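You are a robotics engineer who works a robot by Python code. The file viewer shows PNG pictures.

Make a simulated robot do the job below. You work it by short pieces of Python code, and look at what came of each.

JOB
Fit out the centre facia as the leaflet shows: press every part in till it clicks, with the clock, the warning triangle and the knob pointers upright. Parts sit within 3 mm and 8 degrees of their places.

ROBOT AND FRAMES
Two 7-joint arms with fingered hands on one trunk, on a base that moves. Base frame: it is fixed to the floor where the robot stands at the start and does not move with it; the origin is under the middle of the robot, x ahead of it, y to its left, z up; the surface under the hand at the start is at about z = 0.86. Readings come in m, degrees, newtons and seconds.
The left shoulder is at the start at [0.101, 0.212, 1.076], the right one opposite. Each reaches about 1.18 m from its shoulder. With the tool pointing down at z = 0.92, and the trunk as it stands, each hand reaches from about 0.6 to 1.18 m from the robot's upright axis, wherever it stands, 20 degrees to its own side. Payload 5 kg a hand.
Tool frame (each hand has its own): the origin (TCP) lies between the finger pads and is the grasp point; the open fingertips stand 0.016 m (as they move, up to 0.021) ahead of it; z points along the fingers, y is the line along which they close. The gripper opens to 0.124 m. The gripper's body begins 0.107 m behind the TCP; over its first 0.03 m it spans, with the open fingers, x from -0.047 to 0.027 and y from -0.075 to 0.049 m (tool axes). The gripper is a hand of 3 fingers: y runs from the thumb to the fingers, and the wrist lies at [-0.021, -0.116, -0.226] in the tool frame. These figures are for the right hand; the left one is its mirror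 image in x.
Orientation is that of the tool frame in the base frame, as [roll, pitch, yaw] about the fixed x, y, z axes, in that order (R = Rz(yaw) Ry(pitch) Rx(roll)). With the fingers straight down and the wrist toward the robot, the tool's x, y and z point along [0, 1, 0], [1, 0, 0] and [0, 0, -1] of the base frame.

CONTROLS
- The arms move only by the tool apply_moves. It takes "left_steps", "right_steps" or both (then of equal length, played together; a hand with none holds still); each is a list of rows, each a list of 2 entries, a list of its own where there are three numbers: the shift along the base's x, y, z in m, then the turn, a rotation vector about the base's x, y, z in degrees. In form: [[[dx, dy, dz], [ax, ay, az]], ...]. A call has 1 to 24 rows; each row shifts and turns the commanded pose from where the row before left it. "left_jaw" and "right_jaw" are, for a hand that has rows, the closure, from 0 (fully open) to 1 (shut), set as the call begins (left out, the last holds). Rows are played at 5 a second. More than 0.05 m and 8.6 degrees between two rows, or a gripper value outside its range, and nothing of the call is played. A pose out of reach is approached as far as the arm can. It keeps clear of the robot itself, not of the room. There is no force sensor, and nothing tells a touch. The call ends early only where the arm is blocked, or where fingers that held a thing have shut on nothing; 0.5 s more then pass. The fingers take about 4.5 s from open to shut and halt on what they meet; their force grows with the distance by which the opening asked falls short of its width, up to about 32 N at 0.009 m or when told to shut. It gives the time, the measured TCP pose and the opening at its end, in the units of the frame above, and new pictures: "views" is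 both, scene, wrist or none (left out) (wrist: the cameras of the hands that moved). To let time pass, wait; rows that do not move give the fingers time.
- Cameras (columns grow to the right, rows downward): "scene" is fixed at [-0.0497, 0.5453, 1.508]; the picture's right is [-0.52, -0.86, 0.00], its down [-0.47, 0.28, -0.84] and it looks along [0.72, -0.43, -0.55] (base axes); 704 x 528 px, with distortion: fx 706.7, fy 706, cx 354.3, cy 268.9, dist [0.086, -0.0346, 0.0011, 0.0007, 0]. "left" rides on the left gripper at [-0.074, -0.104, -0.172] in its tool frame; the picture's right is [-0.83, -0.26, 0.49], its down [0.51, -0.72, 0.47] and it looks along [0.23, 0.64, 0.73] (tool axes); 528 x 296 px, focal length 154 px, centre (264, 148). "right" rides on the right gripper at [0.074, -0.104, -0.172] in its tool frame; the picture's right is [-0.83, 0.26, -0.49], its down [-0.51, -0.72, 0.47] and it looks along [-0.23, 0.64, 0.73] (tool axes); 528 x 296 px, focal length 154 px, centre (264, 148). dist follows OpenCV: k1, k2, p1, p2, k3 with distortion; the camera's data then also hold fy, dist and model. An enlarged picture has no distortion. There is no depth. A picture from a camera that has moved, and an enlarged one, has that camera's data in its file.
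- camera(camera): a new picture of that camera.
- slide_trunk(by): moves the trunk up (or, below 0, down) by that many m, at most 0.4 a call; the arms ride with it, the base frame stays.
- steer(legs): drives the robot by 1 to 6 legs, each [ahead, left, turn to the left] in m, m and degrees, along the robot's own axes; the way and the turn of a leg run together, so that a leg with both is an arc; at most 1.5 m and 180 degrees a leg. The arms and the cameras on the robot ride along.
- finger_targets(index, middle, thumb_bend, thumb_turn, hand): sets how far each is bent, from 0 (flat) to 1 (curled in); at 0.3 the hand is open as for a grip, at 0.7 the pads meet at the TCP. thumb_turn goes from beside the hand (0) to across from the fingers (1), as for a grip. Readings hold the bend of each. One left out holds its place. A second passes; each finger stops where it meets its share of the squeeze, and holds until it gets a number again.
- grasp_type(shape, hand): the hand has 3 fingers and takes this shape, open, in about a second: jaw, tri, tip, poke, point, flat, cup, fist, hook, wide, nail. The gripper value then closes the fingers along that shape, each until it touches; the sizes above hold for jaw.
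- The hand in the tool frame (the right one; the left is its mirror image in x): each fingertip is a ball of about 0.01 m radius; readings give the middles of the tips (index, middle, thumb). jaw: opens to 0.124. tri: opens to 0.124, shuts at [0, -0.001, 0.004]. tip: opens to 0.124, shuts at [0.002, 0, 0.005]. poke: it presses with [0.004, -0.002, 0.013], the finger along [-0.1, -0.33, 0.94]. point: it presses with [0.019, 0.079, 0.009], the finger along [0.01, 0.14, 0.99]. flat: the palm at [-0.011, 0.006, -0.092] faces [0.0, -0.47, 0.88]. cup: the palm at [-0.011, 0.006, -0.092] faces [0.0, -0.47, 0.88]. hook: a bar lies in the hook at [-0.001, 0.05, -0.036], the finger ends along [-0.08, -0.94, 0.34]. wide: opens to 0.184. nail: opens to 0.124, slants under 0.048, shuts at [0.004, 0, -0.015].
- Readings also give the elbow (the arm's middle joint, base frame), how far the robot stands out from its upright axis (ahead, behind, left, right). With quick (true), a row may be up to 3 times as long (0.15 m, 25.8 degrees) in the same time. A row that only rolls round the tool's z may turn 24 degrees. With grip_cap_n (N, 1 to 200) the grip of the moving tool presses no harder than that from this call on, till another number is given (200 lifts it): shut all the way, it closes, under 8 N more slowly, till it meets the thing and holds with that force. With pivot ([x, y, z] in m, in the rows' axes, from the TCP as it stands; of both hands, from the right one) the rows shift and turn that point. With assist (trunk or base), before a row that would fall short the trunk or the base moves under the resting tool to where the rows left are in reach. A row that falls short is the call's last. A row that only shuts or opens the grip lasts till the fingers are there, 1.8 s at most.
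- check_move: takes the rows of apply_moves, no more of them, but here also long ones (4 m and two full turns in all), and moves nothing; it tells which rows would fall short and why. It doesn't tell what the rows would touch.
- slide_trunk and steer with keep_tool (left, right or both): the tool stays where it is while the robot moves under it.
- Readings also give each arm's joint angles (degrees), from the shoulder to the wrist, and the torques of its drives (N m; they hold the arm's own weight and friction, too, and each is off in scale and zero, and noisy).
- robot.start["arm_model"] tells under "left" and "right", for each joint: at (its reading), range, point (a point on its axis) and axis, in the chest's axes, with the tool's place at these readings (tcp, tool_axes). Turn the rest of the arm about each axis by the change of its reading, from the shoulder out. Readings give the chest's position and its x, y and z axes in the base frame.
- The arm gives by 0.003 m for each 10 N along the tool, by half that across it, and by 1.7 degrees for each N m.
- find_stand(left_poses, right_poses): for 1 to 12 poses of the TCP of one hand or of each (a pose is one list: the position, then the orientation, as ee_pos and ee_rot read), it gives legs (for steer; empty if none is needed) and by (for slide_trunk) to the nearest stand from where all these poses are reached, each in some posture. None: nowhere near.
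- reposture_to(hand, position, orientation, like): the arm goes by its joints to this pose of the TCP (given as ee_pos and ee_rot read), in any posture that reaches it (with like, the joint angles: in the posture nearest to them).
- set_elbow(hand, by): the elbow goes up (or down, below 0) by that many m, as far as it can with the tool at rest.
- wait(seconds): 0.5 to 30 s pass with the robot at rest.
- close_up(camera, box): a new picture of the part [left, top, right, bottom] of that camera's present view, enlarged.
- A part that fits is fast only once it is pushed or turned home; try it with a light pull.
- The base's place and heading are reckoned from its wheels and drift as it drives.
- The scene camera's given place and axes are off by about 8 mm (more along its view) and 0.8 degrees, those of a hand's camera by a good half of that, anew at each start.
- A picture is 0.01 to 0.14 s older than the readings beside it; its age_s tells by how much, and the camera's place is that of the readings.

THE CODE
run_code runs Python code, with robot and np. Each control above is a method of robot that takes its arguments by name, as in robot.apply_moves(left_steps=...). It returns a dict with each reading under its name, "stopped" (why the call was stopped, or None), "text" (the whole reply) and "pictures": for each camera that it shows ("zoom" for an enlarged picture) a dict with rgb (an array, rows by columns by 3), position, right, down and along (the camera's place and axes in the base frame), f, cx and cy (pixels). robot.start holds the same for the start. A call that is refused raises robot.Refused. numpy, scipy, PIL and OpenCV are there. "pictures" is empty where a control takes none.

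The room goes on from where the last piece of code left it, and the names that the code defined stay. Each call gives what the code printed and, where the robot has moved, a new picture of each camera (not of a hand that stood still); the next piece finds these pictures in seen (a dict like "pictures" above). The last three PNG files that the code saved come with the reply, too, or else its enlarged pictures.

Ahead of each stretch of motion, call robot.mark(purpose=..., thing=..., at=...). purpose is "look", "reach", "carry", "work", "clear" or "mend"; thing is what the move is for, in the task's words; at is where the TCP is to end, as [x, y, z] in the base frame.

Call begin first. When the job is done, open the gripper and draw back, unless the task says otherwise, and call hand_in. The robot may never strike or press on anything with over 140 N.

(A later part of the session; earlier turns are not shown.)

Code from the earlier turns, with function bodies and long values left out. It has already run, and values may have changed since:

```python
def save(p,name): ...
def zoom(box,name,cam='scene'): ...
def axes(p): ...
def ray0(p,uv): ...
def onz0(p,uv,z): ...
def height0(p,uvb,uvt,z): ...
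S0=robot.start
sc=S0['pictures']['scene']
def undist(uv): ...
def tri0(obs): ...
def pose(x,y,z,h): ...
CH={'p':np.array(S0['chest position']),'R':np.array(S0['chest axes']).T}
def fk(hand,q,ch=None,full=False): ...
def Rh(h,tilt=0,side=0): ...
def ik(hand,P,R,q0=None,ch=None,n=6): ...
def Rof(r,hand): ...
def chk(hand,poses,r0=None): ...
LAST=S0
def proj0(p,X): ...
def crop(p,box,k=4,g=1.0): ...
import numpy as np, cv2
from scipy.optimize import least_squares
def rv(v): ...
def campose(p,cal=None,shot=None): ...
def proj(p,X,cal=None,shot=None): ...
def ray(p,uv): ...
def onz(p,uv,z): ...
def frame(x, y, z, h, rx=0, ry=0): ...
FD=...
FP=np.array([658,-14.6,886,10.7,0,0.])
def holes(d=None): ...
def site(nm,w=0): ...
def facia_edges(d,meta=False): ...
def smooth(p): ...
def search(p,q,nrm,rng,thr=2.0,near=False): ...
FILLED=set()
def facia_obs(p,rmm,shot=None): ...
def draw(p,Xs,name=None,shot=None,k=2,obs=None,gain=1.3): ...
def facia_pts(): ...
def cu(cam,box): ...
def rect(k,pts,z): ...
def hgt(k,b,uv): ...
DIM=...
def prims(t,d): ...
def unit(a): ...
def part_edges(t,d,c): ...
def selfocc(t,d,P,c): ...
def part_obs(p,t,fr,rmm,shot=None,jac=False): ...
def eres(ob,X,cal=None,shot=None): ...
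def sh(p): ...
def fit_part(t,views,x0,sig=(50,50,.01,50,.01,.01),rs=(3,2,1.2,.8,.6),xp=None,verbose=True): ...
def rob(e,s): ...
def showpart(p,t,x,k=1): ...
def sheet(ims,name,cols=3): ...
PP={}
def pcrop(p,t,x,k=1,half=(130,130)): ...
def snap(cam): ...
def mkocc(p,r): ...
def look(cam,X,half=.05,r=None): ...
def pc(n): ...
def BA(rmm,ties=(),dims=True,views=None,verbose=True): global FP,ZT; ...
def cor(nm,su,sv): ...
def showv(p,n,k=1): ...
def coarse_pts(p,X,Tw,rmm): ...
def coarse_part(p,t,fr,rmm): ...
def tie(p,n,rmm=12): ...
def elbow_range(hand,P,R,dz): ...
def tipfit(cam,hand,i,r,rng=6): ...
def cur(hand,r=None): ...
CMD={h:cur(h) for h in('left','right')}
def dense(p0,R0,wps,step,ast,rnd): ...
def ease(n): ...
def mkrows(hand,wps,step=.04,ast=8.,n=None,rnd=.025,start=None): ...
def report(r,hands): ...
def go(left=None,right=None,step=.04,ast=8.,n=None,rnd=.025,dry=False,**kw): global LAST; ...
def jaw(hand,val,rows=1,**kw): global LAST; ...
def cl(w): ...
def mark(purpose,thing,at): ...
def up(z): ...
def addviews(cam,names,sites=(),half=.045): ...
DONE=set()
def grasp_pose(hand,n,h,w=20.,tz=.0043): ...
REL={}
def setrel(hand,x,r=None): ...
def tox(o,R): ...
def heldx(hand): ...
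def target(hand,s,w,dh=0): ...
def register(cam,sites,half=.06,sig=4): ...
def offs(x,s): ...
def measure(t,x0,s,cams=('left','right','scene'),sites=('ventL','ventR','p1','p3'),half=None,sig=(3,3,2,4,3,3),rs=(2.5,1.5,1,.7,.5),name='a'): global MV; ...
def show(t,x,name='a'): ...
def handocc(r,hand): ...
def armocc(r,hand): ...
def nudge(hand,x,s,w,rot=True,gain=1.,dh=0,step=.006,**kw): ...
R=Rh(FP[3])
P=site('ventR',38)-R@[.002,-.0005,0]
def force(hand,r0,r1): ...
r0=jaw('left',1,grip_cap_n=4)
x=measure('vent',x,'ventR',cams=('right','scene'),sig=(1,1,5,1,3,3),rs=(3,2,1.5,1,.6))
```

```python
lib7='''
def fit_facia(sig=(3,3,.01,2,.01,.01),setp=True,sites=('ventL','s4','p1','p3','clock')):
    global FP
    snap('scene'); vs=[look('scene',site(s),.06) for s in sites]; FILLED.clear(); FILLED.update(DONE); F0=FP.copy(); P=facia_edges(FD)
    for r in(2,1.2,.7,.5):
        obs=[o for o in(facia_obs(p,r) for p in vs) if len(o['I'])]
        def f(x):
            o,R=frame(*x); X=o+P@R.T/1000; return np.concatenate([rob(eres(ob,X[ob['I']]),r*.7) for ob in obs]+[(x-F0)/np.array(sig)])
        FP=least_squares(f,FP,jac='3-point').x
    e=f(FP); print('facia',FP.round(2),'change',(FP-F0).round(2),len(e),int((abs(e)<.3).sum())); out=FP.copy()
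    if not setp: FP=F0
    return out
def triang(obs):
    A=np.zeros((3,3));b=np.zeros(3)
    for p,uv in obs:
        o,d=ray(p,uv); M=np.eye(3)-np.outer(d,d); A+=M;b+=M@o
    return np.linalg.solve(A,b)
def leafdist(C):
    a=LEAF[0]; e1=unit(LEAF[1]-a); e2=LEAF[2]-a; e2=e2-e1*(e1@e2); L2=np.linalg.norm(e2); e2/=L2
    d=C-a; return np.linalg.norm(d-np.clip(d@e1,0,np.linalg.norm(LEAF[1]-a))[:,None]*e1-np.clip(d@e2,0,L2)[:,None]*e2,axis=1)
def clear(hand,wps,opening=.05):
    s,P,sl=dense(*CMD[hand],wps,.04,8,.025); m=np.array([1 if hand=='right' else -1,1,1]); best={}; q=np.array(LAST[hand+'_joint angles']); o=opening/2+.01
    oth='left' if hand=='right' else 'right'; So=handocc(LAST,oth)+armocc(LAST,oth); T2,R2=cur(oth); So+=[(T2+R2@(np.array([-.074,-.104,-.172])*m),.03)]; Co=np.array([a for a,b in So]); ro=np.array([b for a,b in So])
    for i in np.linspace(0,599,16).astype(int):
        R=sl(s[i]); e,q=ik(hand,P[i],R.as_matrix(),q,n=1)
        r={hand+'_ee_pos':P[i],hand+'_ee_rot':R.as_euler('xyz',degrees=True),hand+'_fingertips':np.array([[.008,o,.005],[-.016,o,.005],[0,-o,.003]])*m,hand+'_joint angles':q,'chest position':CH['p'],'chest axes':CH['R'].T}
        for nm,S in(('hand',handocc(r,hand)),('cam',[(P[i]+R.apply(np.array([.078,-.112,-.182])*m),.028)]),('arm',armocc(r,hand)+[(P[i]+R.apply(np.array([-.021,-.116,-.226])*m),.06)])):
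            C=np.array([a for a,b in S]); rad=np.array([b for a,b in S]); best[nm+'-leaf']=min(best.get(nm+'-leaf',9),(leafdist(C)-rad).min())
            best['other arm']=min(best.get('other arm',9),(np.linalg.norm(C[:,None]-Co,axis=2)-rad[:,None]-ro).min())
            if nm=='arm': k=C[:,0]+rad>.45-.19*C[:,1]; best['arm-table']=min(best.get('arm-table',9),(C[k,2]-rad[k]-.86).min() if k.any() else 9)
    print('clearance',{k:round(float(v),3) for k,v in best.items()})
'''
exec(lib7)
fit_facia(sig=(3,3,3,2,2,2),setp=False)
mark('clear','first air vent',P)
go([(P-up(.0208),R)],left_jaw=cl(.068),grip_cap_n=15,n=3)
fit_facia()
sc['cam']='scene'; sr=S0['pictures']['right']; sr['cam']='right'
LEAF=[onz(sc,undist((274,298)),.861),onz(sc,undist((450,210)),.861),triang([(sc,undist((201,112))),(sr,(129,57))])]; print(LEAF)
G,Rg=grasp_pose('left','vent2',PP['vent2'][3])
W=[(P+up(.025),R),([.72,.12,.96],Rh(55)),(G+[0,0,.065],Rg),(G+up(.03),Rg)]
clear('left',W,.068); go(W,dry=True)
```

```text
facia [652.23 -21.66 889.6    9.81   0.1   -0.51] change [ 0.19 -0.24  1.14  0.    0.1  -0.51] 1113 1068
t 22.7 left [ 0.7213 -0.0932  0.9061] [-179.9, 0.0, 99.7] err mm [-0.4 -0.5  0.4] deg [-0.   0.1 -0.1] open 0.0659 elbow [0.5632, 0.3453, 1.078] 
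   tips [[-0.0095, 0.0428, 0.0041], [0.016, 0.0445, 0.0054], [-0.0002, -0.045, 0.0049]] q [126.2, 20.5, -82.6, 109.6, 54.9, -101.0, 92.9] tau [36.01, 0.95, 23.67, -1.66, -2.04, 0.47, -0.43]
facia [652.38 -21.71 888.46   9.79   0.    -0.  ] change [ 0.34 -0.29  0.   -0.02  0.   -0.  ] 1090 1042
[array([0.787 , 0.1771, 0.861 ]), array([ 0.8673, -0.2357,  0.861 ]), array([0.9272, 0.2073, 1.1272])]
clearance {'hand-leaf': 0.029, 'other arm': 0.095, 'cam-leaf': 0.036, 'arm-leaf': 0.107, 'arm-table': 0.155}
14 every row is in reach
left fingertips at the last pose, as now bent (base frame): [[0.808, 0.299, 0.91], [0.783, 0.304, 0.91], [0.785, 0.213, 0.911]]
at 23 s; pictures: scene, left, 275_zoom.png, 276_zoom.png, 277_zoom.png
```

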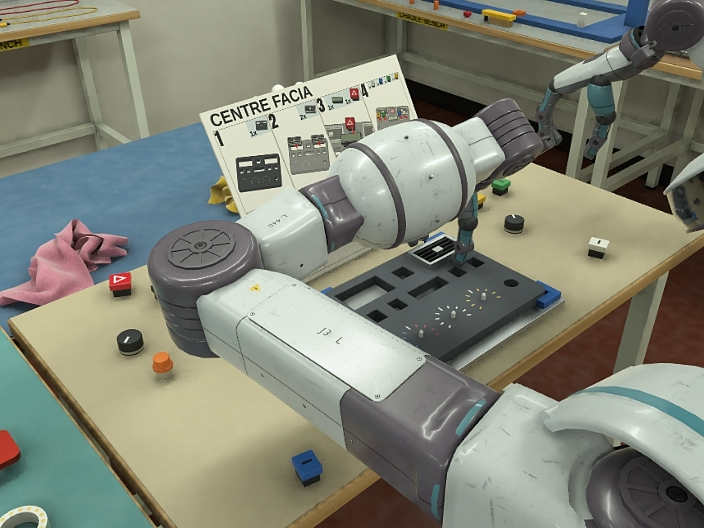

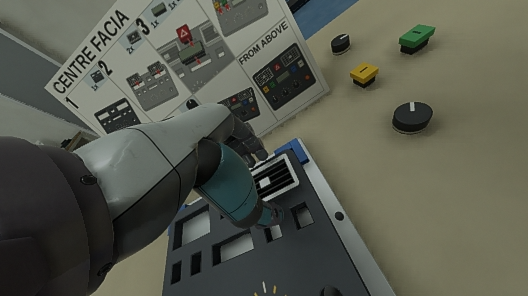

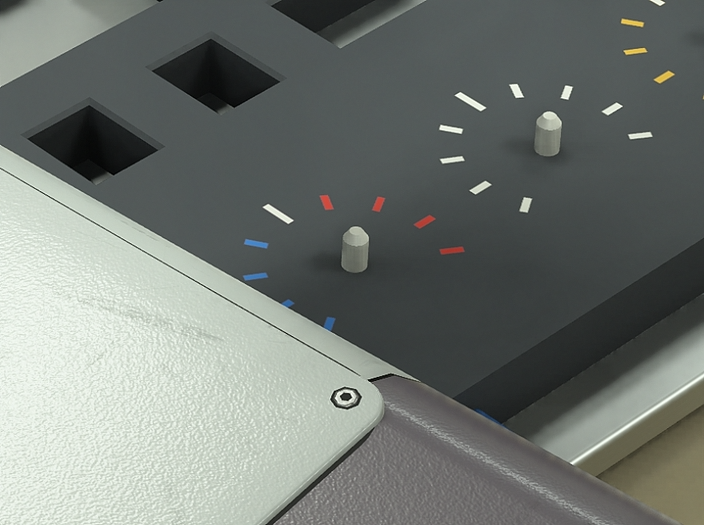

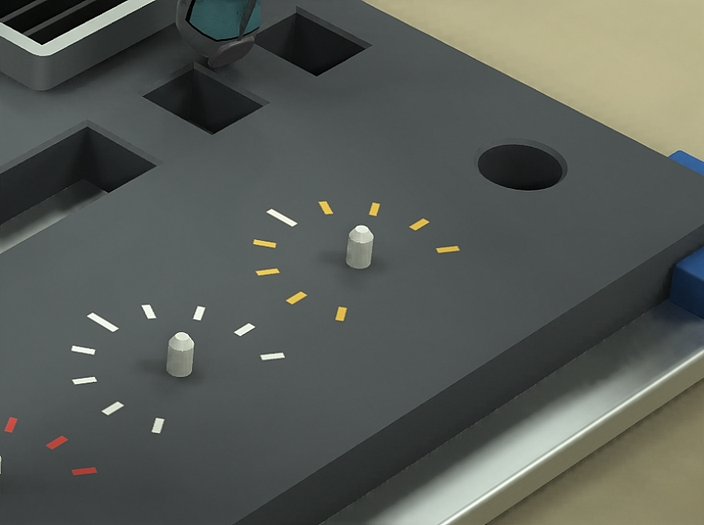

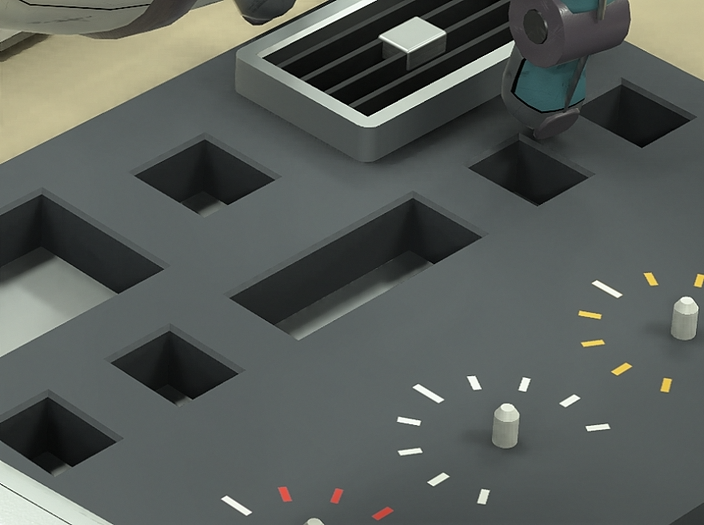

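```python
mark('reach','second air vent',G)
W=[(P+up(.025),R),([.715,.12,.955],Rh(55)),(G+[0,0,.06],Rg),(G,Rg)]
clear('left',W,.068)
go(W,step=.035)
jaw('left',1,grip_cap_n=12)
x=measure('vent',PP['vent2'],None,cams=('left','scene'),sites=('ventL','s1'))
setrel('left',x)
```

```text
clearance {'hand-leaf': 0.02, 'other arm': 0.094, 'cam-leaf': 0.021, 'arm-leaf': 0.093, 'arm-table': 0.155}
t 26.3 left [0.7918 0.2583 0.8857] [-179.8, -0.3, 170.5] err mm [-0.7  0.6  0.5] deg [-0.1  0.3 -0.2] open 0.066 elbow [0.4763, 0.4846, 1.1914] 
   tips [[-0.0095, 0.0428, 0.0041], [0.016, 0.0445, 0.0054], [-0.0002, -0.045, 0.0049]] q [146.0, 38.8, -112.4, 98.5, 78.1, -104.9, 135.1] tau [36.54, -4.75, 22.97, -5.36, -1.78, -0.71, -0.45]
t 27.9 left [0.7919 0.2584 0.8859] [-179.8, -0.2, 170.5] err mm [-0.6  0.7  0.7] deg [-0.2  0.2 -0.2] open 0.047 elbow [0.4766, 0.4836, 1.1942] 
   tips [[-0.0084, 0.0321, 0.0051], [0.0166, 0.0323, 0.0053], [0.0002, -0.0349, 0.0032]] q [146.0, 38.8, -112.4, 98.5, 78.1, -104.9, 135.1] tau [36.5, -6.1, 22.83, -6.49, -1.64, -0.88, -0.41]
vent [788.57 257.57 861.95  83.98   1.26   2.78] [(100, 60, 0.5)]
in hand [ 3.1 -1.3 24. ]
at 28 s; pictures: scene, left, a.png
```

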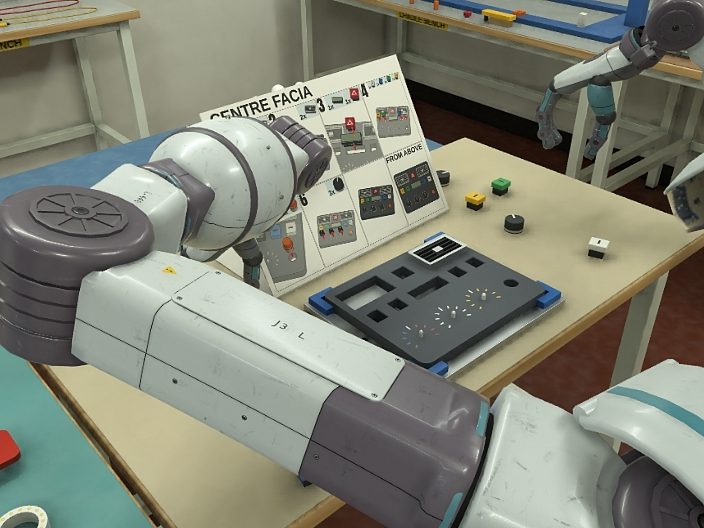

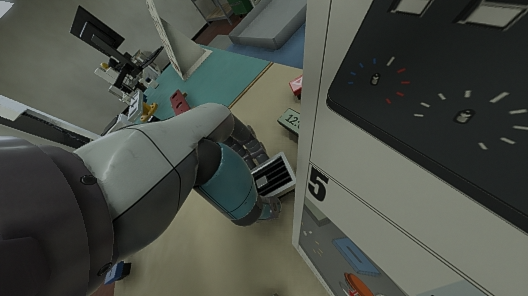

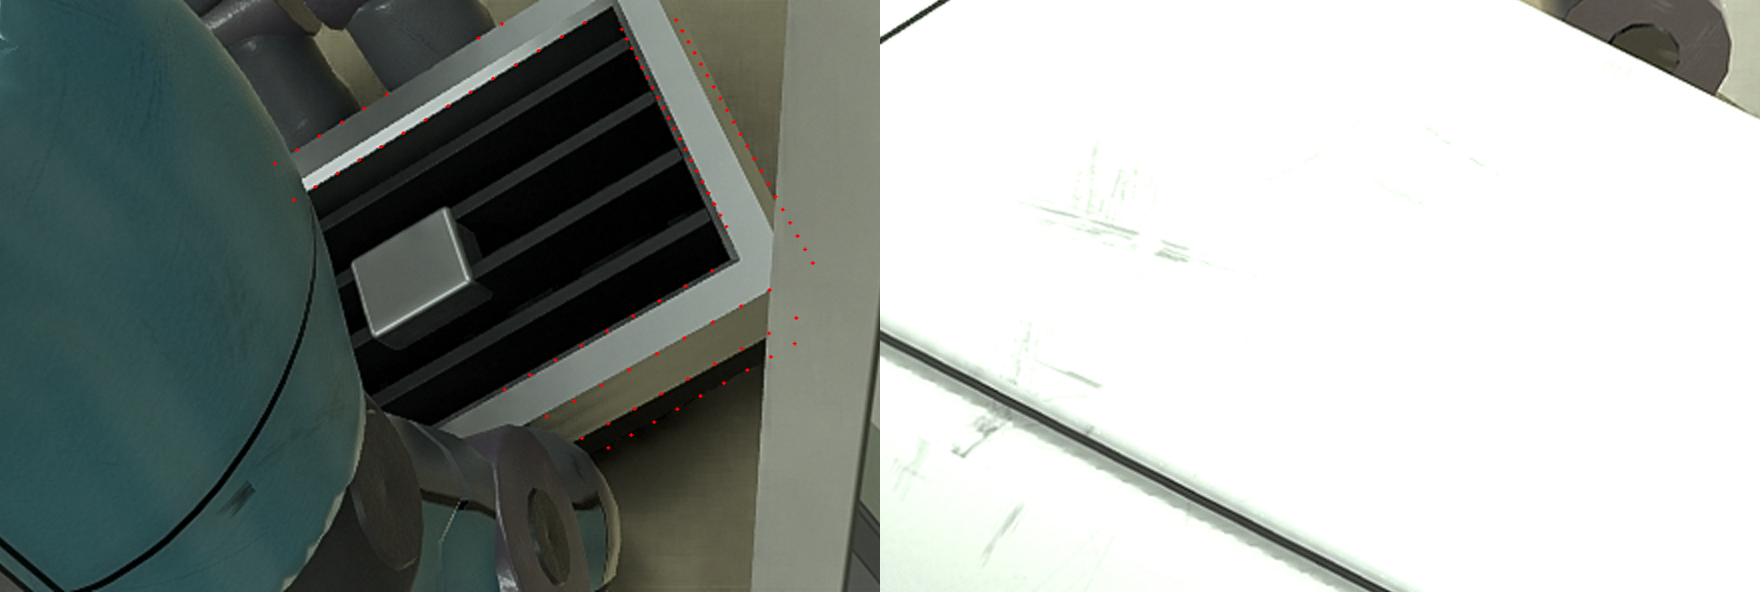

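```python
lib8='''
def score(t,views,x):
    o,R=frame(*x); s=0
    for p in views:
        ob=part_obs(p,t,(o,R),.5,sh(p))
        if len(ob['P']): s+=np.exp(-.5*(eres(ob,o+ob['P']@R.T/1000,None,sh(p))/.5)**2).sum()
    return s
def multifit(t,views,x0,sig=(3,3,2,4,3,3),n=10):
    rng=np.random.default_rng(1); res=[]; x0=np.array(x0,float)
    for k in range(n):
        c=x0 if k<n*.6 else max(res,key=lambda a:a[0])[1]
        xi=c+(rng.normal(size=6)*np.array(sig)*(.5 if k<n*.6 else .3) if k else 0); x=fit_part(t,views,xi,sig=np.array(sig)*[1,1,1,1,.1,.1],rs=(2.5,1.5),verbose=False); x=fit_part(t,views,x,sig=sig,rs=(1.2,.8,.5),xp=x0,verbose=False); res.append((score(t,views,x),x))
    print(' scores',sorted([int(r[0]) for r in res],reverse=True)); return fit_part(t,views,max(res,key=lambda a:a[0])[1],sig=sig,rs=(.5,),xp=x0)
def measure(t,x0,s,cams=('left','right','scene'),sites=('ventL','s3','p1','p3'),half=None,sig=(3,3,2,4,3,3),name='a',n=8):
    global MV
    half=half or (.04 if t in('vent','clock') else .028); o,R=frame(*x0); MV=[]
    for c in cams:
        register(c,sites if c!='scene' else (),sig=2); p=look(c,o+R[:,2]*.014,half)
        if p is not None: MV.append(p)
    x=multifit(t,MV,x0,sig,n)
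    if s: offs(x,s)
    show(t,x,name); return x
def show(t,x,name='a'):
    sheet([pcrop(p,t,x,1,(220,148)) if p['cam']=='scene' else showpart(p,t,x,1)[:,44:-44] for p in MV],name,3)
'''
exec(lib8)
x=multifit('vent',MV,PP['vent2'],sig=(3,3,1,3,.5,.5)); setrel('left',x)
P,R=target('left','ventL',5); T0,R0=CMD['left']
mark('carry','second air vent',target('left','ventL',-7)[0])
W=[(T0+up(.062),R0),(P+[0,.025,.024],Rh(22)),(P+up(.018),R),(P,R)]
clear('left',W)
go(W,step=.03)
x=measure('vent',heldx('left'),'ventL'); setrel('left',x)
```

```text
scores [87, 87, 87, 87, 87, 87, 87, 87, 84, 34]
vent [789.67 257.66 861.47  81.69  -0.01  -0.19] [(116, 96, 0.1)]
in hand [ 2.  -1.  24.4]
clearance {'hand-leaf': 0.027, 'other arm': 0.241, 'cam-leaf': 0.021, 'arm-leaf': 0.093, 'arm-table': 0.191}
t 31.1 left [0.6963 0.0626 0.9179] [-179.7, -0.6, 98.3] err mm [ 0.9 -2.2  0. ] deg [ 0.2  0.1 -0.3] open 0.0459 elbow [0.4697, 0.4899, 1.2162] 
   tips [[-0.0084, 0.0321, 0.0051], [0.0166, 0.0323, 0.0053], [-0.0002, -0.0348, 0.0041]] q [149.5, 39.4, -106.6, 122.8, 66.7, -80.6, 94.4] tau [32.06, -3.89, 22.48, -6.08, -2.14, 0.29, -0.41]
 reg left [-0.06  0.27  0.62  0.06 -0.06  0.03] [(143, 119), (208, 203), (281, 238)]
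 reg right [-0.42  0.74 -0.87  0.04  0.06  0.  ] [(122, 109), (151, 146), (177, 176)]
 scores [316, 316, 316, 316, 316, 316, 316, 316]
vent [693.64  66.54 894.7    9.24   0.37  -0.07] [(117, 106, 0.11), (137, 107, 0.21), (143, 125, 0.09)]
  >> off from ventL u,v,w [ 0.12 -0.38  6.22] yaw -0.5 tilt [ 0.4 -0.1]
in hand [ 4.  -1.9 23.3]
at 31 s; pictures: scene, left, a.png
```

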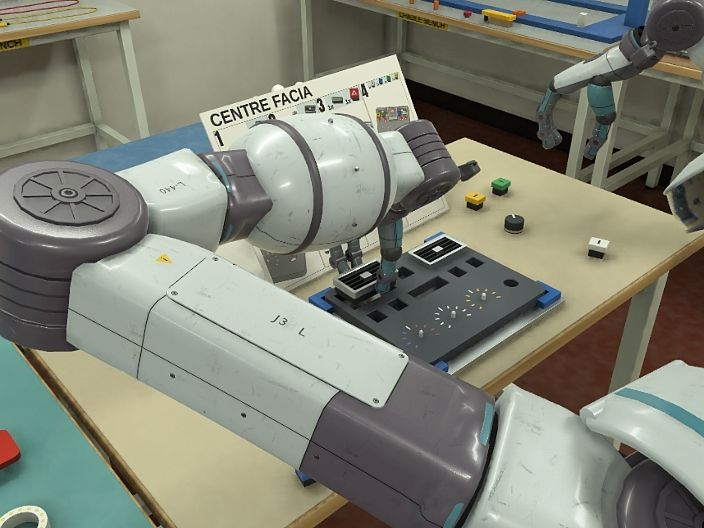

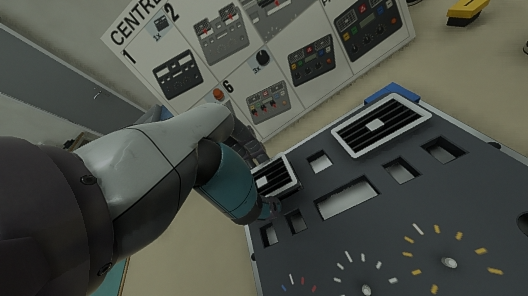

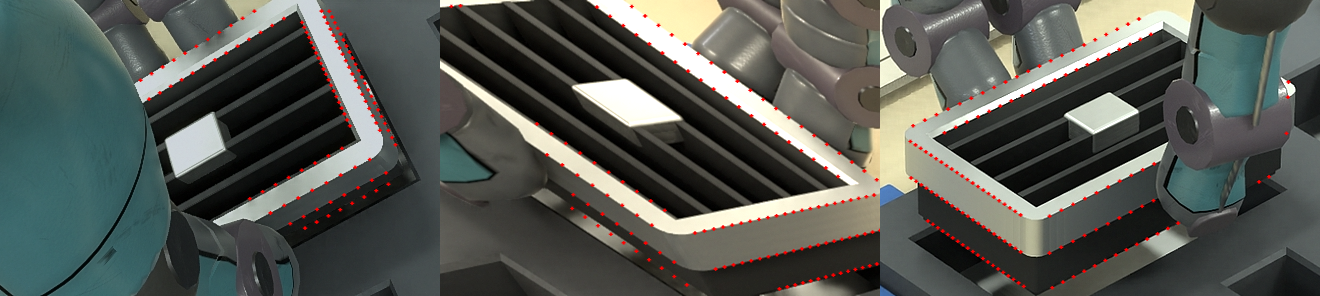

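```python
def insert(hand,t,x,s,depth,dh=0,tol=1.2,wr=.5,**kw):
    nudge(hand,x,s,wr,dh=dh)
    x=measure(t,heldx(hand),s,n=4,**kw); setrel(hand,x); d=(x[:3]-site(s)*1000)@frame(*FP)[1]
    if abs(d[:2]).max()>tol: print('NOT ALIGNED'); return x,False
    nudge(hand,x,s,-depth,rot=False,gain=.7,step=.004)
    x=measure(t,heldx(hand),s,n=4,**kw); setrel(hand,x); return x,True
x,ok=insert('left','vent',x,'ventL',7)
```

```text
t 31.8 left [0.6964 0.0662 0.9121] [-179.3, 0.0, 99.1] err mm [ 0.6  1.1 -0.1] deg [-0.1  0.3 -0. ] open 0.0459 elbow [0.4675, 0.4897, 1.2135] 
   tips [[-0.0084, 0.0321, 0.0051], [0.0166, 0.0323, 0.0053], [-0.0002, -0.0348, 0.0041]] q [148.9, 39.5, -106.7, 122.8, 66.4, -80.6, 95.3] tau [32.56, -4.91, 23.01, -6.91, -1.84, 0.29, -0.45]
 reg left [ 0.65 -0.9  -1.36  0.04 -0.04  0.05] [(142, 118), (206, 201), (305, 254)]
 reg right [-0.46  0.66 -0.74  0.03  0.05 -0.  ] [(123, 103), (151, 148), (177, 174)]
 scores [332, 332, 161, 160]
vent [693.85  67.24 888.87  10.06  -0.14   0.22] [(118, 102, 0.11), (145, 123, 0.2), (143, 133, 0.07)]
  >> off from ventL u,v,w [-0.53 -0.06  0.4 ] yaw 0.3 tilt [-0.1  0.2]
in hand [ 1.4 -2.1 23.3]
t 32.6 left [0.6952 0.0651 0.9048] [-179.4, 0.0, 99.1] err mm [-0.7  0.3  0. ] deg [-0.1  0.3 -0. ] open 0.0457 elbow [0.4701, 0.4873, 1.2098] 
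   tips [[-0.0084, 0.0321, 0.0051], [0.0166, 0.0323, 0.0053], [-0.0002, -0.0348, 0.0041]] q [148.3, 39.5, -106.9, 123.0, 65.5, -80.5, 95.8] tau [31.75, -3.51, 22.34, -5.48, -1.64, -0.18, -0.43]
 reg left [-0.46 -0.92  0.04 -0.05  0.08  0.05] [(147, 116), (209, 200), (310, 274)]
 reg right [-0.54  0.86 -1.02  0.01  0.08  0.04] [(136, 124), (153, 150), (176, 175)]
 scores [298, 298, 298, 298]
vent [693.51  67.11 881.28   9.84   0.28   0.06] [(109, 107, 0.09), (124, 112, 0.09), (102, 101, 0.06)]
  >> off from ventL u,v,w [-0.46 -0.41 -7.19] yaw 0.1 tilt [0.3 0.1]
in hand [ 2.3 -1.1 23.5]
at 33 s; pictures: scene, left, a.png
```

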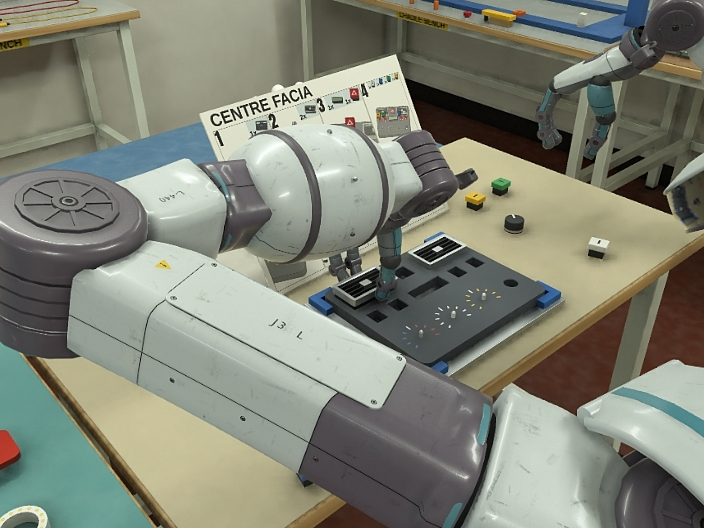

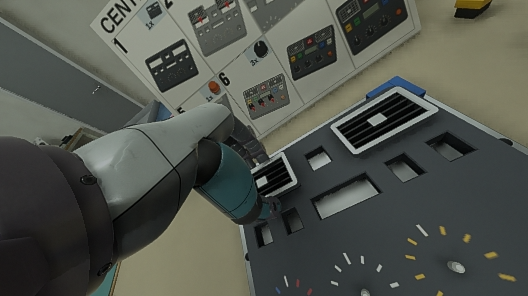

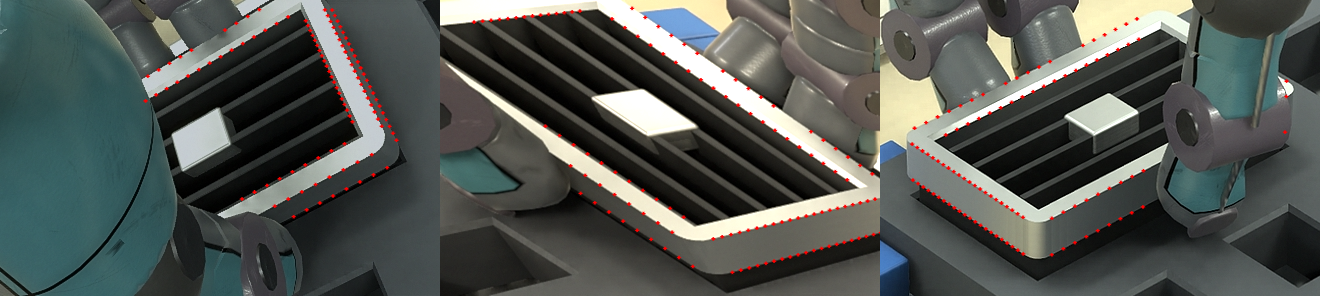

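```python
def setrel(hand,x,reading=False):
    T,R=cur(hand) if reading else CMD[hand]; o,Rp=frame(*x); REL[hand]=(R.T@(o-T),R.T@Rp); print('in hand',(REL[hand][0]*1000).round(1))
def heldx(hand):
    T,R=CMD[hand]; return tox(T+R@REL[hand][0],R@REL[hand][1])
def seatx(s,w=-13.7,dh=0): return np.r_[site(s,w)*1000,FP[3]+dh,0,0]
def seated(t,s,cams=('right','scene'),w=-13.7,**kw): return measure(t,seatx(s,w),s,cams=cams,sig=(.6,.6,2,1.5,1,1),n=4,**kw)
R=Rh(FP[3]); P=site('ventL',0)-R@[.002,-.0005,0]
mark('work','second air vent',P+up(.025))
jaw('left',cl(.060)); DONE.add('ventL')
go([(P+up(.032),R)],step=.012)
jaw('left',cl(.027))
x=seated('vent','ventL')
if abs(x[2]-FP[2]+13.2)<1.5:
    r0=LAST; go([(P+up(.018),R)],step=.005); force('left',r0,LAST)
    x=seated('vent','ventL')
```

```text
t 33.8 left [0.6952 0.0651 0.9048] [-179.4, 0.0, 99.1] err mm [-0.7  0.3  0. ] deg [-0.1  0.3 -0. ] open 0.059 elbow [0.4687, 0.4878, 1.2064] 
   tips [[-0.0095, 0.0402, 0.0053], [0.016, 0.0392, 0.0047], [-0.0004, -0.0414, 0.0044]] q [148.2, 39.5, -106.9, 123.0, 65.5, -80.5, 95.8] tau [32.06, -5.16, 22.73, -6.32, -1.93, 0.24, -0.37]
t 34.6 left [0.6934 0.0644 0.9203] [180.0, -0.1, 99.6] err mm [-1.4 -0.4 -0.2] deg [ 0.1  0.  -0.2] open 0.059 elbow [0.467, 0.4904, 1.2143] 
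   tips [[-0.0095, 0.0402, 0.0053], [0.0158, 0.0394, 0.005], [-0.0004, -0.0414, 0.0044]] q [149.1, 39.6, -105.9, 123.2, 66.3, -81.7, 95.9] tau [31.81, -5.36, 21.79, -6.73, -1.95, 0.08, -0.33]
t 36.5 left [0.6933 0.0644 0.9204] [180.0, -0.1, 99.6] err mm [-1.5 -0.4 -0.1] deg [ 0.1  0.  -0.2] open 0.025 elbow [0.467, 0.4904, 1.2143] 
   tips [[-0.0085, 0.0219, 0.0048], [0.0163, 0.0226, 0.0049], [0.0004, -0.0208, 0.003]] q [149.2, 39.6, -105.9, 123.2, 66.3, -81.7, 95.9] tau [31.68, -4.76, 22.75, -7.49, -2.04, 0.09, -0.39]
 reg right [-0.6   0.98 -0.97  0.02  0.09  0.06] [(82, 82), (152, 148), (175, 174)]
 scores [238, 238, 238, 238]
vent [693.86  66.92 875.27   9.53  -0.02  -0.12] [(117, 109, 0.14), (149, 148, 0.12)]
  >> off from ventL u,v,w [ -0.21  -0.1  -13.2 ] yaw -0.3 tilt [-0.  -0.1]
t 37.8 left [0.6946 0.0653 0.9146] [179.0, 0.3, 99.6] err mm [-0.2  0.5  8.1] deg [-0.1 -1.  -0.2] open 0.0279 elbow [0.4647, 0.49, 1.2133] 
   tips [[-0.0085, 0.0219, 0.0048], [0.0165, 0.0231, 0.0038], [-0.0005, -0.0254, 0.0045]] q [149.0, 39.6, -106.8, 123.7, 64.6, -81.0, 97.0] tau [23.37, -6.52, 11.44, -2.36, 1.65, 0.11, -0.73]
  force on thing about [ -7.   0. -17.]
 reg right [ 0.26  0.61 -0.25  0.08  0.06 -0.01] [(84, 84), (154, 152), (175, 172)]
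 scores [192, 192, 192, 192]
vent [693.87  66.85 874.12   9.88   0.04   0.25] [(102, 87, 0.29), (131, 127, 0.09)]
  >> off from ventL u,v,w [ -0.14  -0.1  -14.35] yaw 0.1 tilt [0.  0.3]
at 38 s; pictures: scene, left, a.png
```

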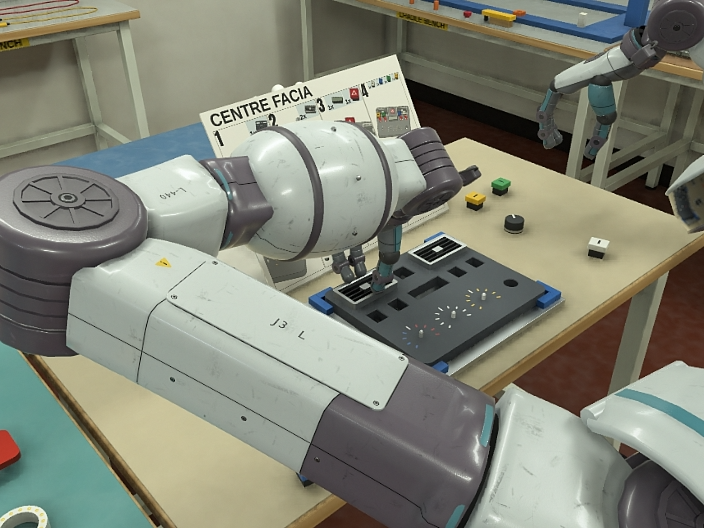

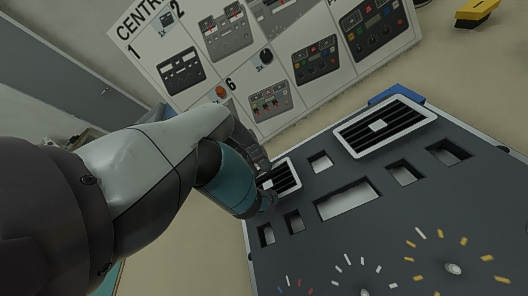

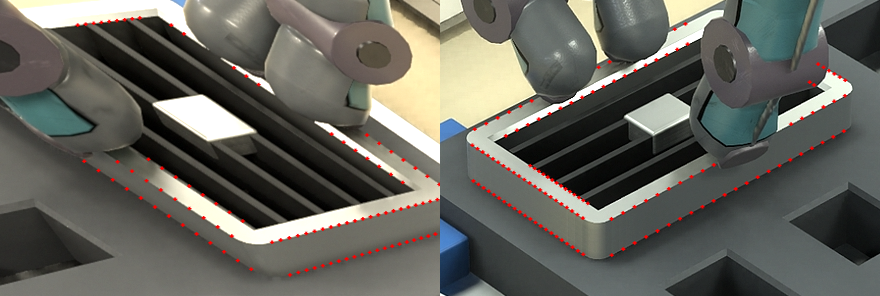

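```python
G,Rg=grasp_pose('left','clock',PP['clock'][3],w=20.5)
mark('clear','second air vent',P+up(.04))
go([(P+up(.04),R)],step=.015)
W=[(P+[.01,.04,.065],R),([.79,.27,.955],Rg),(G+up(.05),Rg),(G,Rg)]
clear('left',W,.048)
mark('reach','clock',G)
go(W,step=.035,left_jaw=cl(.048))
seated('vent','ventL',name='b')
jaw('left',1,grip_cap_n=10)
x=measure('clock',PP['clock'],None,cams=('left',),sites=(),sig=(3,3,1,3,.5,.5))
setrel('left',x,True)
```

```text
t 38.7 left [0.6936 0.0665 0.928 ] [179.8, -0.1, 99.6] err mm [-1.2  1.7 -0.5] deg [ 0.1 -0.2 -0.2] open 0.0271 elbow [0.4615, 0.4905, 1.2212] 
   tips [[-0.0085, 0.0235, 0.0049], [0.0165, 0.0225, 0.0046], [-0.0005, -0.0254, 0.0045]] q [149.7, 39.6, -105.5, 123.0, 67.1, -81.9, 95.3] tau [31.8, -4.93, 22.28, -6.79, -1.83, 0.07, -0.4]
clearance {'hand-leaf': 0.028, 'other arm': 0.24, 'cam-leaf': 0.071, 'arm-leaf': 0.111, 'arm-table': 0.192}
t 41.8 left [0.8802 0.2957 0.8849] [-179.8, -0.1, 100.0] err mm [-0.9 -0.4 -0.8] deg [ 0.1  0.2 -0. ] open 0.0479 elbow [0.4143, 0.5669, 1.1623] 
   tips [[-0.0084, 0.0344, 0.0044], [0.0161, 0.034, 0.0041], [0.0003, -0.0355, 0.0042]] q [143.0, 51.6, -109.2, 96.0, 67.2, -62.5, 62.1] tau [35.67, -8.03, 25.69, -4.97, -1.6, 1.0, -0.37]
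 reg right [-1.31  0.25 -0.38 -0.06  0.15  0.01] [(95, 93), (151, 150), (177, 173)]
 scores [314, 314, 314, 314]
vent [693.96  66.83 874.12   9.83  -0.02  -0.04] [(171, 157, 0.27), (192, 192, 0.12)]
  >> off from ventL u,v,w [ -0.1   -0.01 -14.35] yaw 0.0 tilt [-0. -0.]
t 43.5 left [0.8803 0.2957 0.8854] [-179.8, -0.1, 100.0] err mm [-0.8 -0.4 -0.3] deg [ 0.1  0.2 -0. ] open 0.0263 elbow [0.4164, 0.5677, 1.1585] 
   tips [[-0.0085, 0.0232, 0.0054], [0.0155, 0.0226, 0.0057], [-0.0003, -0.0236, 0.0028]] q [143.1, 51.6, -109.1, 96.1, 67.2, -62.5, 62.1] tau [34.37, -6.84, 25.1, -5.64, -1.66, 1.13, -0.31]
 scores [73, 67, 67, 67, 67, 67, 44, 44]
clock [880.38 300.05 861.41  12.27  -0.46   0.84] [(84, 82, 0.19)]
in hand [ 4.2  0.9 24. ]
at 44 s; pictures: scene, left, b.png, a.png
```

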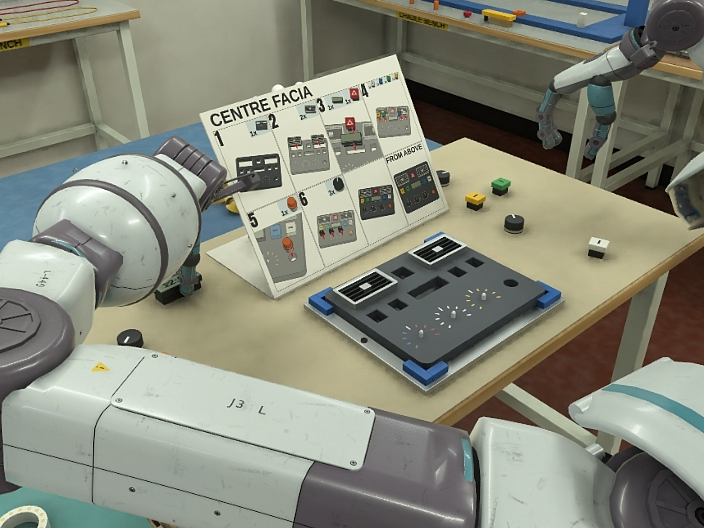

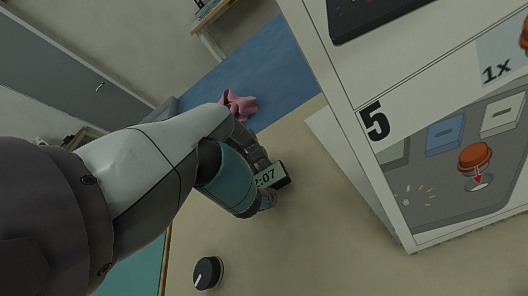

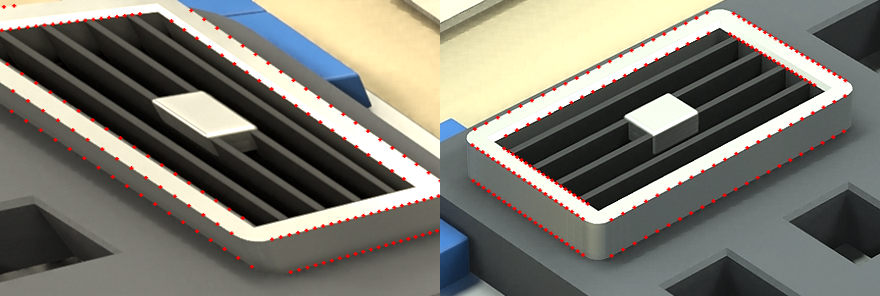

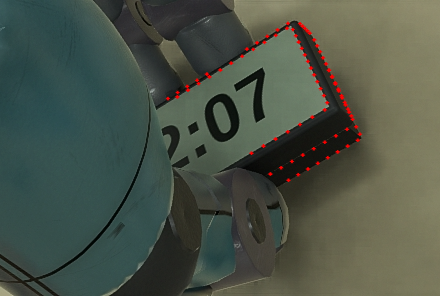

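```python
fit_facia()
P,R=target('left','clock',5); T0,R0=CMD['left']
mark('carry','clock',target('left','clock',-7)[0])
W=[(T0+up(.05),R0),([.77,.265,.95],R),(P+[0,.02,.033],R),(P,R)]
clear('left',W,.03)
go(W,step=.035)
x=measure('clock',heldx('left'),'clock',sites=('s1','s4','p1','p3')); setrel('left',x)
```

```text
facia [652.28 -21.62 888.46   9.87   0.    -0.  ] change [-0.11  0.09  0.    0.08  0.   -0.  ] 1062 1008
clearance {'hand-leaf': 0.043, 'other arm': 0.166, 'cam-leaf': 0.071, 'arm-leaf': 0.111, 'arm-table': 0.192}
t 47.4 left [ 0.6502 -0.0288  0.917 ] [179.4, -0.6, 97.5] err mm [-1.4 -2.7 -0.4] deg [ 0.2  0.1 -0.1] open 0.0268 elbow [0.5073, 0.4096, 1.2381] 
   tips [[-0.009, 0.0232, 0.0039], [0.0162, 0.0219, 0.0054], [0.0012, -0.0227, 0.0028]] q [149.5, 28.3, -104.6, 124.2, 67.9, -85.1, 105.1] tau [32.34, -0.58, 21.92, -6.84, -1.92, -0.31, -0.43]
 reg left [-0.24 -0.02 -0.88 -0.03 -0.02  0.  ] [(25, 25), (127, 114), (63, 63), (110, 101)]
 reg right [-1.16  0.18 -0.12 -0.02  0.09 -0.05] [(115, 112), (154, 148)]
 scores [192, 192, 192, 192, 192, 53, 52, 51]
clock [649.75 -24.3  892.66   8.51   0.49  -0.24] [(86, 66, 0.12), (125, 86, 0.21), (110, 83, 0.24)]
  >> off from clock u,v,w [ 2.2  -2.95  4.2 ] yaw -1.4 tilt [ 0.5 -0.2]
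in hand [ 1.9 -1.9 24.8]
at 47 s; pictures: scene, left, a.png
```

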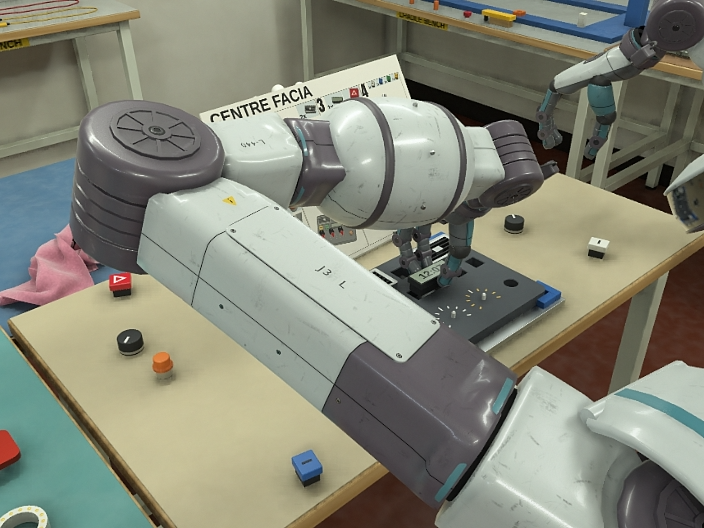

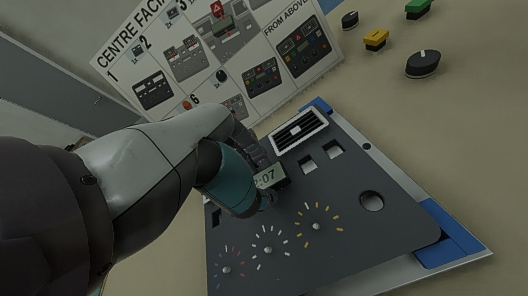

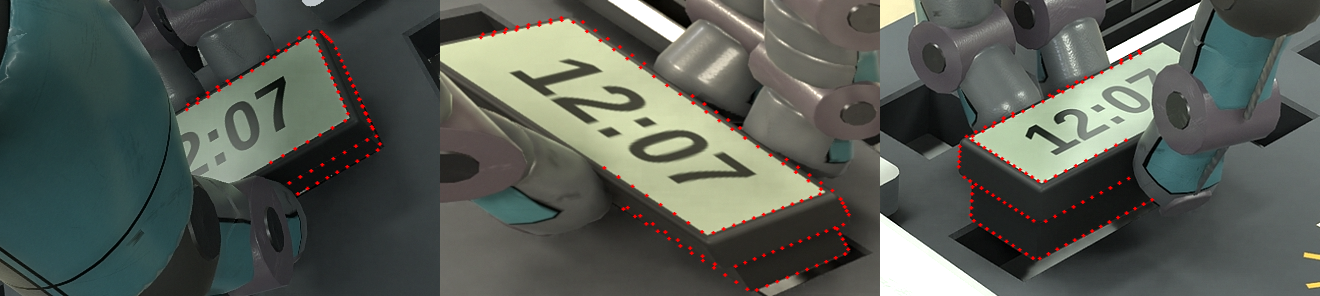

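```python
x,ok=insert('left','clock',x,'clock',6.5,wr=1.,sites=('s1','s4','p1','p3'))
```

```text
t 48.1 left [ 0.6534 -0.0238  0.914 ] [179.9, 0.0, 98.8] err mm [-1.  -0.6 -0.3] deg [-0.   0.3 -0.2] open 0.0254 elbow [0.5064, 0.4125, 1.2321] 
   tips [[-0.009, 0.0232, 0.0039], [0.0148, 0.0226, 0.0044], [-0.0003, -0.0228, 0.0038]] q [149.1, 28.8, -104.5, 124.1, 68.0, -85.1, 105.9] tau [32.78, -2.08, 22.09, -6.5, -1.99, -0.12, -0.43]
 reg left [-1.08 -0.44  0.32 -0.03 -0.02 -0.02] [(22, 20), (131, 116), (61, 60), (111, 98)]
 reg right [-1.2   0.33 -0.11  0.    0.11 -0.01] [(118, 112), (159, 146)]
 scores [196, 196, 196, 196]
clock [651.89 -21.21 889.55   9.62  -1.43  -0.12] [(86, 67, 0.13), (124, 99, 0.36), (114, 84, 0.19)]
  >> off from clock u,v,w [-0.47 -0.31  1.08] yaw -0.2 tilt [-1.4 -0.1]
in hand [ 2.4 -2.3 24.7]
t 48.7 left [ 0.6528 -0.024   0.9041] [179.9, 0.0, 98.8] err mm [-1.9 -0.5 -2.6] deg [-0.   0.3 -0.2] open 0.0252 elbow [0.5096, 0.4109, 1.2271] 
   tips [[-0.009, 0.0232, 0.0039], [0.0148, 0.0226, 0.0044], [-0.0003, -0.0228, 0.0038]] q [148.5, 28.6, -104.9, 124.2, 67.2, -85.1, 106.3] tau [32.98, -1.44, 21.82, -6.49, -2.17, -0.11, -0.42]
 reg left [-0.79 -0.15 -0.74 -0.06 -0.07  0.01] [(15, 15), (132, 118), (56, 56), (109, 97)]
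 reg right [-1.    0.22 -0.06 -0.01  0.08 -0.05] [(113, 110), (162, 154)]
 scores [191, 191, 191, 191]
clock [652.26 -21.93 882.17   9.62  -1.55  -0.5 ] [(70, 62, 0.17), (105, 83, 0.29), (88, 79, 0.22)]
  >> off from clock u,v,w [ 0.3  -0.07 -6.3 ] yaw -0.3 tilt [-1.6 -0.5]
in hand [ 2.  -2.3 24.5]
at 49 s; pictures: scene, left, a.png
```

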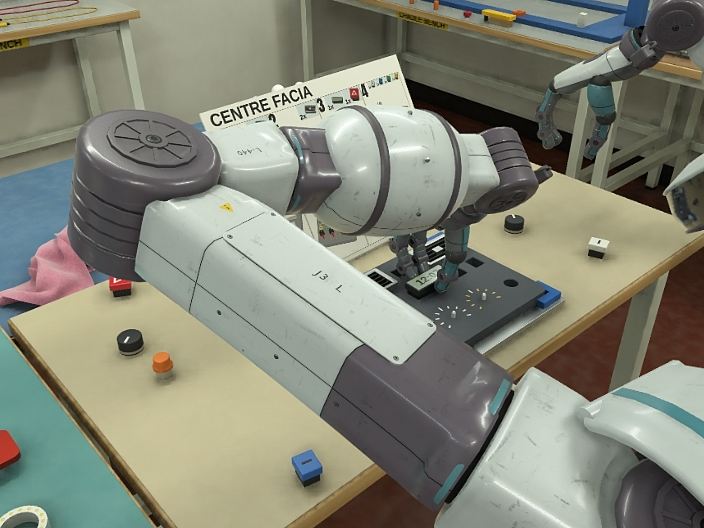

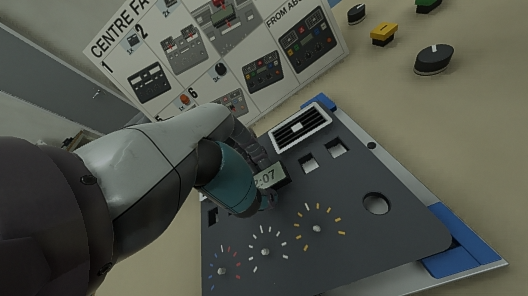

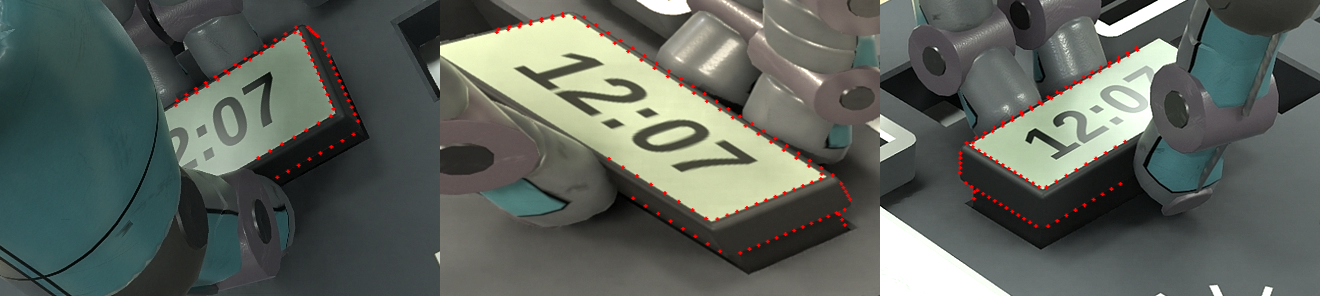

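```python
R=Rh(FP[3]); P=site('clock',0)-R@[.002,-.001,0]
mark('work','clock',P+up(.025))
jaw('left',cl(.038)); DONE.add('clock')
go([(P+up(.032),R)],step=.012)
jaw('left',1)
x=seated('clock','clock',sites=('s4','p3'))
if abs(x[2]-FP[2]+13.2)<1.5:
    r0=LAST; go([(P+up(.018),R)],step=.005); force('left',r0,LAST)
    x=seated('clock','clock',sites=('s4','p3'))
```

```text
t 50.0 left [ 0.6526 -0.0239  0.9043] [179.9, 0.0, 98.8] err mm [-2.1 -0.4 -2.4] deg [-0.   0.3 -0.2] open 0.0372 elbow [0.5107, 0.4119, 1.2281] 
   tips [[-0.0087, 0.0288, 0.005], [0.0147, 0.029, 0.0056], [0.0001, -0.0297, 0.0044]] q [148.5, 28.6, -104.9, 124.2, 67.2, -85.1, 106.3] tau [32.25, -2.53, 22.13, -6.27, -2.01, -0.03, -0.53]
t 50.9 left [ 0.6526 -0.0236  0.9202] [179.9, -0.1, 99.5] err mm [-1.  -0.2 -0.3] deg [ 0.1 -0.1 -0.4] open 0.0372 elbow [0.5079, 0.4106, 1.2335] 
   tips [[-0.0074, 0.0286, 0.0048], [0.0147, 0.029, 0.0056], [0.0001, -0.0297, 0.0044]] q [149.2, 28.7, -103.8, 123.8, 68.7, -86.0, 106.2] tau [32.44, -1.65, 22.4, -6.61, -1.83, -0.28, -0.48]
t 53.0 left [ 0.6524 -0.0237  0.9205] [179.9, -0.1, 99.5] err mm [-1.2 -0.3  0. ] deg [ 0.1 -0.1 -0.4] open 0.0 elbow [0.5079, 0.4106, 1.2335] 
   tips [[-0.009, 0.007, 0.0049], [0.0157, 0.0049, 0.0042], [0.0006, -0.0079, 0.0025]] q [149.2, 28.7, -103.8, 123.8, 68.7, -86.0, 106.1] tau [31.94, -1.14, 21.61, -7.22, -2.01, -0.05, -0.4]
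 reg right [-1.17  0.15 -0.14 -0.02  0.11 -0.05] [(108, 108), (144, 141)]
 scores [119, 119, 119, 119]
clock [652.21 -21.87 875.38   9.98   0.16  -0.02] [(79, 65, 0.3), (103, 87, 0.25)]
  >> off from clock u,v,w [  0.23  -0.11 -13.09] yaw 0.1 tilt [ 0.2 -0. ]
t 54.4 left [ 0.652  -0.0234  0.9155] [179.8, 0.3, 99.6] err mm [-1.6  0.   9. ] deg [-0.3 -0.2 -0.3] open 0.0 elbow [0.5053, 0.4105, 1.2327] 
   tips [[-0.0089, 0.006, 0.0036], [0.0161, 0.0037, 0.0042], [0.0013, -0.0063, 0.004]] q [148.9, 28.7, -104.6, 124.0, 67.9, -85.3, 106.8] tau [24.28, -2.89, 13.28, -5.53, -0.27, 0.64, -0.42]
  force on thing about [  1.  -2. -17.]
 reg right [-0.57  0.59 -1.35  0.05  0.02 -0.05] [(109, 108), (143, 140)]
 scores [146, 146, 146, 146]
clock [652.29 -21.6  874.27   9.82   0.08  -0.03] [(76, 71, 0.23), (101, 101, 0.25)]
  >> off from clock u,v,w [ -0.02   0.02 -14.2 ] yaw -0.0 tilt [ 0.1 -0. ]
at 54 s; pictures: scene, left, a.png
```

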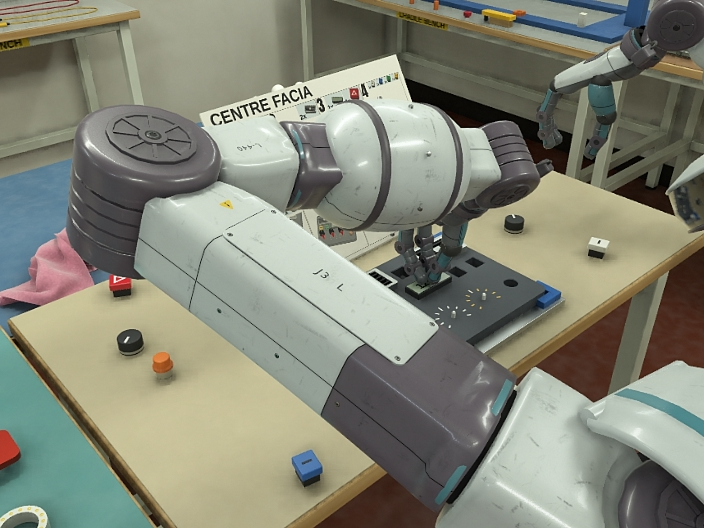

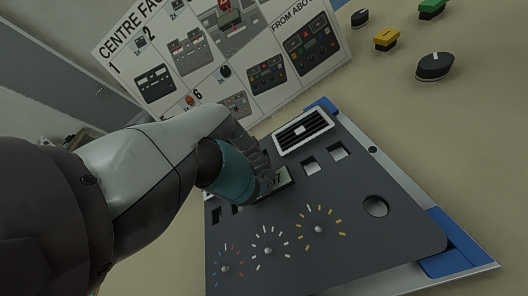

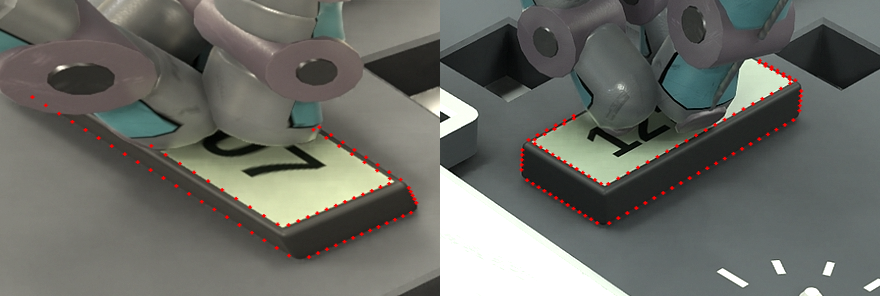

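```python
mark('clear','clock',P+up(.04))
go([(P+up(.04),R)],step=.015)
G,Rg=grasp_pose('left','tri',PP['tri'][3],w=21)
W=[(P+[.01,.05,.06],R),([.80,.31,.945],Rh(-60)),(G+up(.032),Rg),(G,Rg)]
clear('left',W,.05); go(W,dry=True)
```

```text
t 55.3 left [ 0.6529 -0.0229  0.9293] [179.9, 0.0, 99.6] err mm [-0.7  0.5  0.8] deg [ 0.  -0.1 -0.3] open 0.0 elbow [0.5069, 0.4091, 1.2401] 
   tips [[-0.0088, 0.0074, 0.0039], [0.0157, 0.0035, 0.0044], [0.0003, -0.006, 0.0034]] q [149.7, 28.9, -103.4, 123.7, 69.5, -86.2, 105.6] tau [32.49, -1.98, 22.01, -6.78, -1.82, -0.17, -0.36]
clearance {'hand-leaf': 0.026, 'other arm': 0.161, 'cam-leaf': 0.243, 'arm-leaf': 0.192, 'arm-table': 0.16}
19 every row is in reach
left fingertips at the last pose, as now bent (base frame): [[0.917, 0.369, 0.882], [0.942, 0.366, 0.882], [0.929, 0.379, 0.883]]
at 55 s; pictures: scene, left
```

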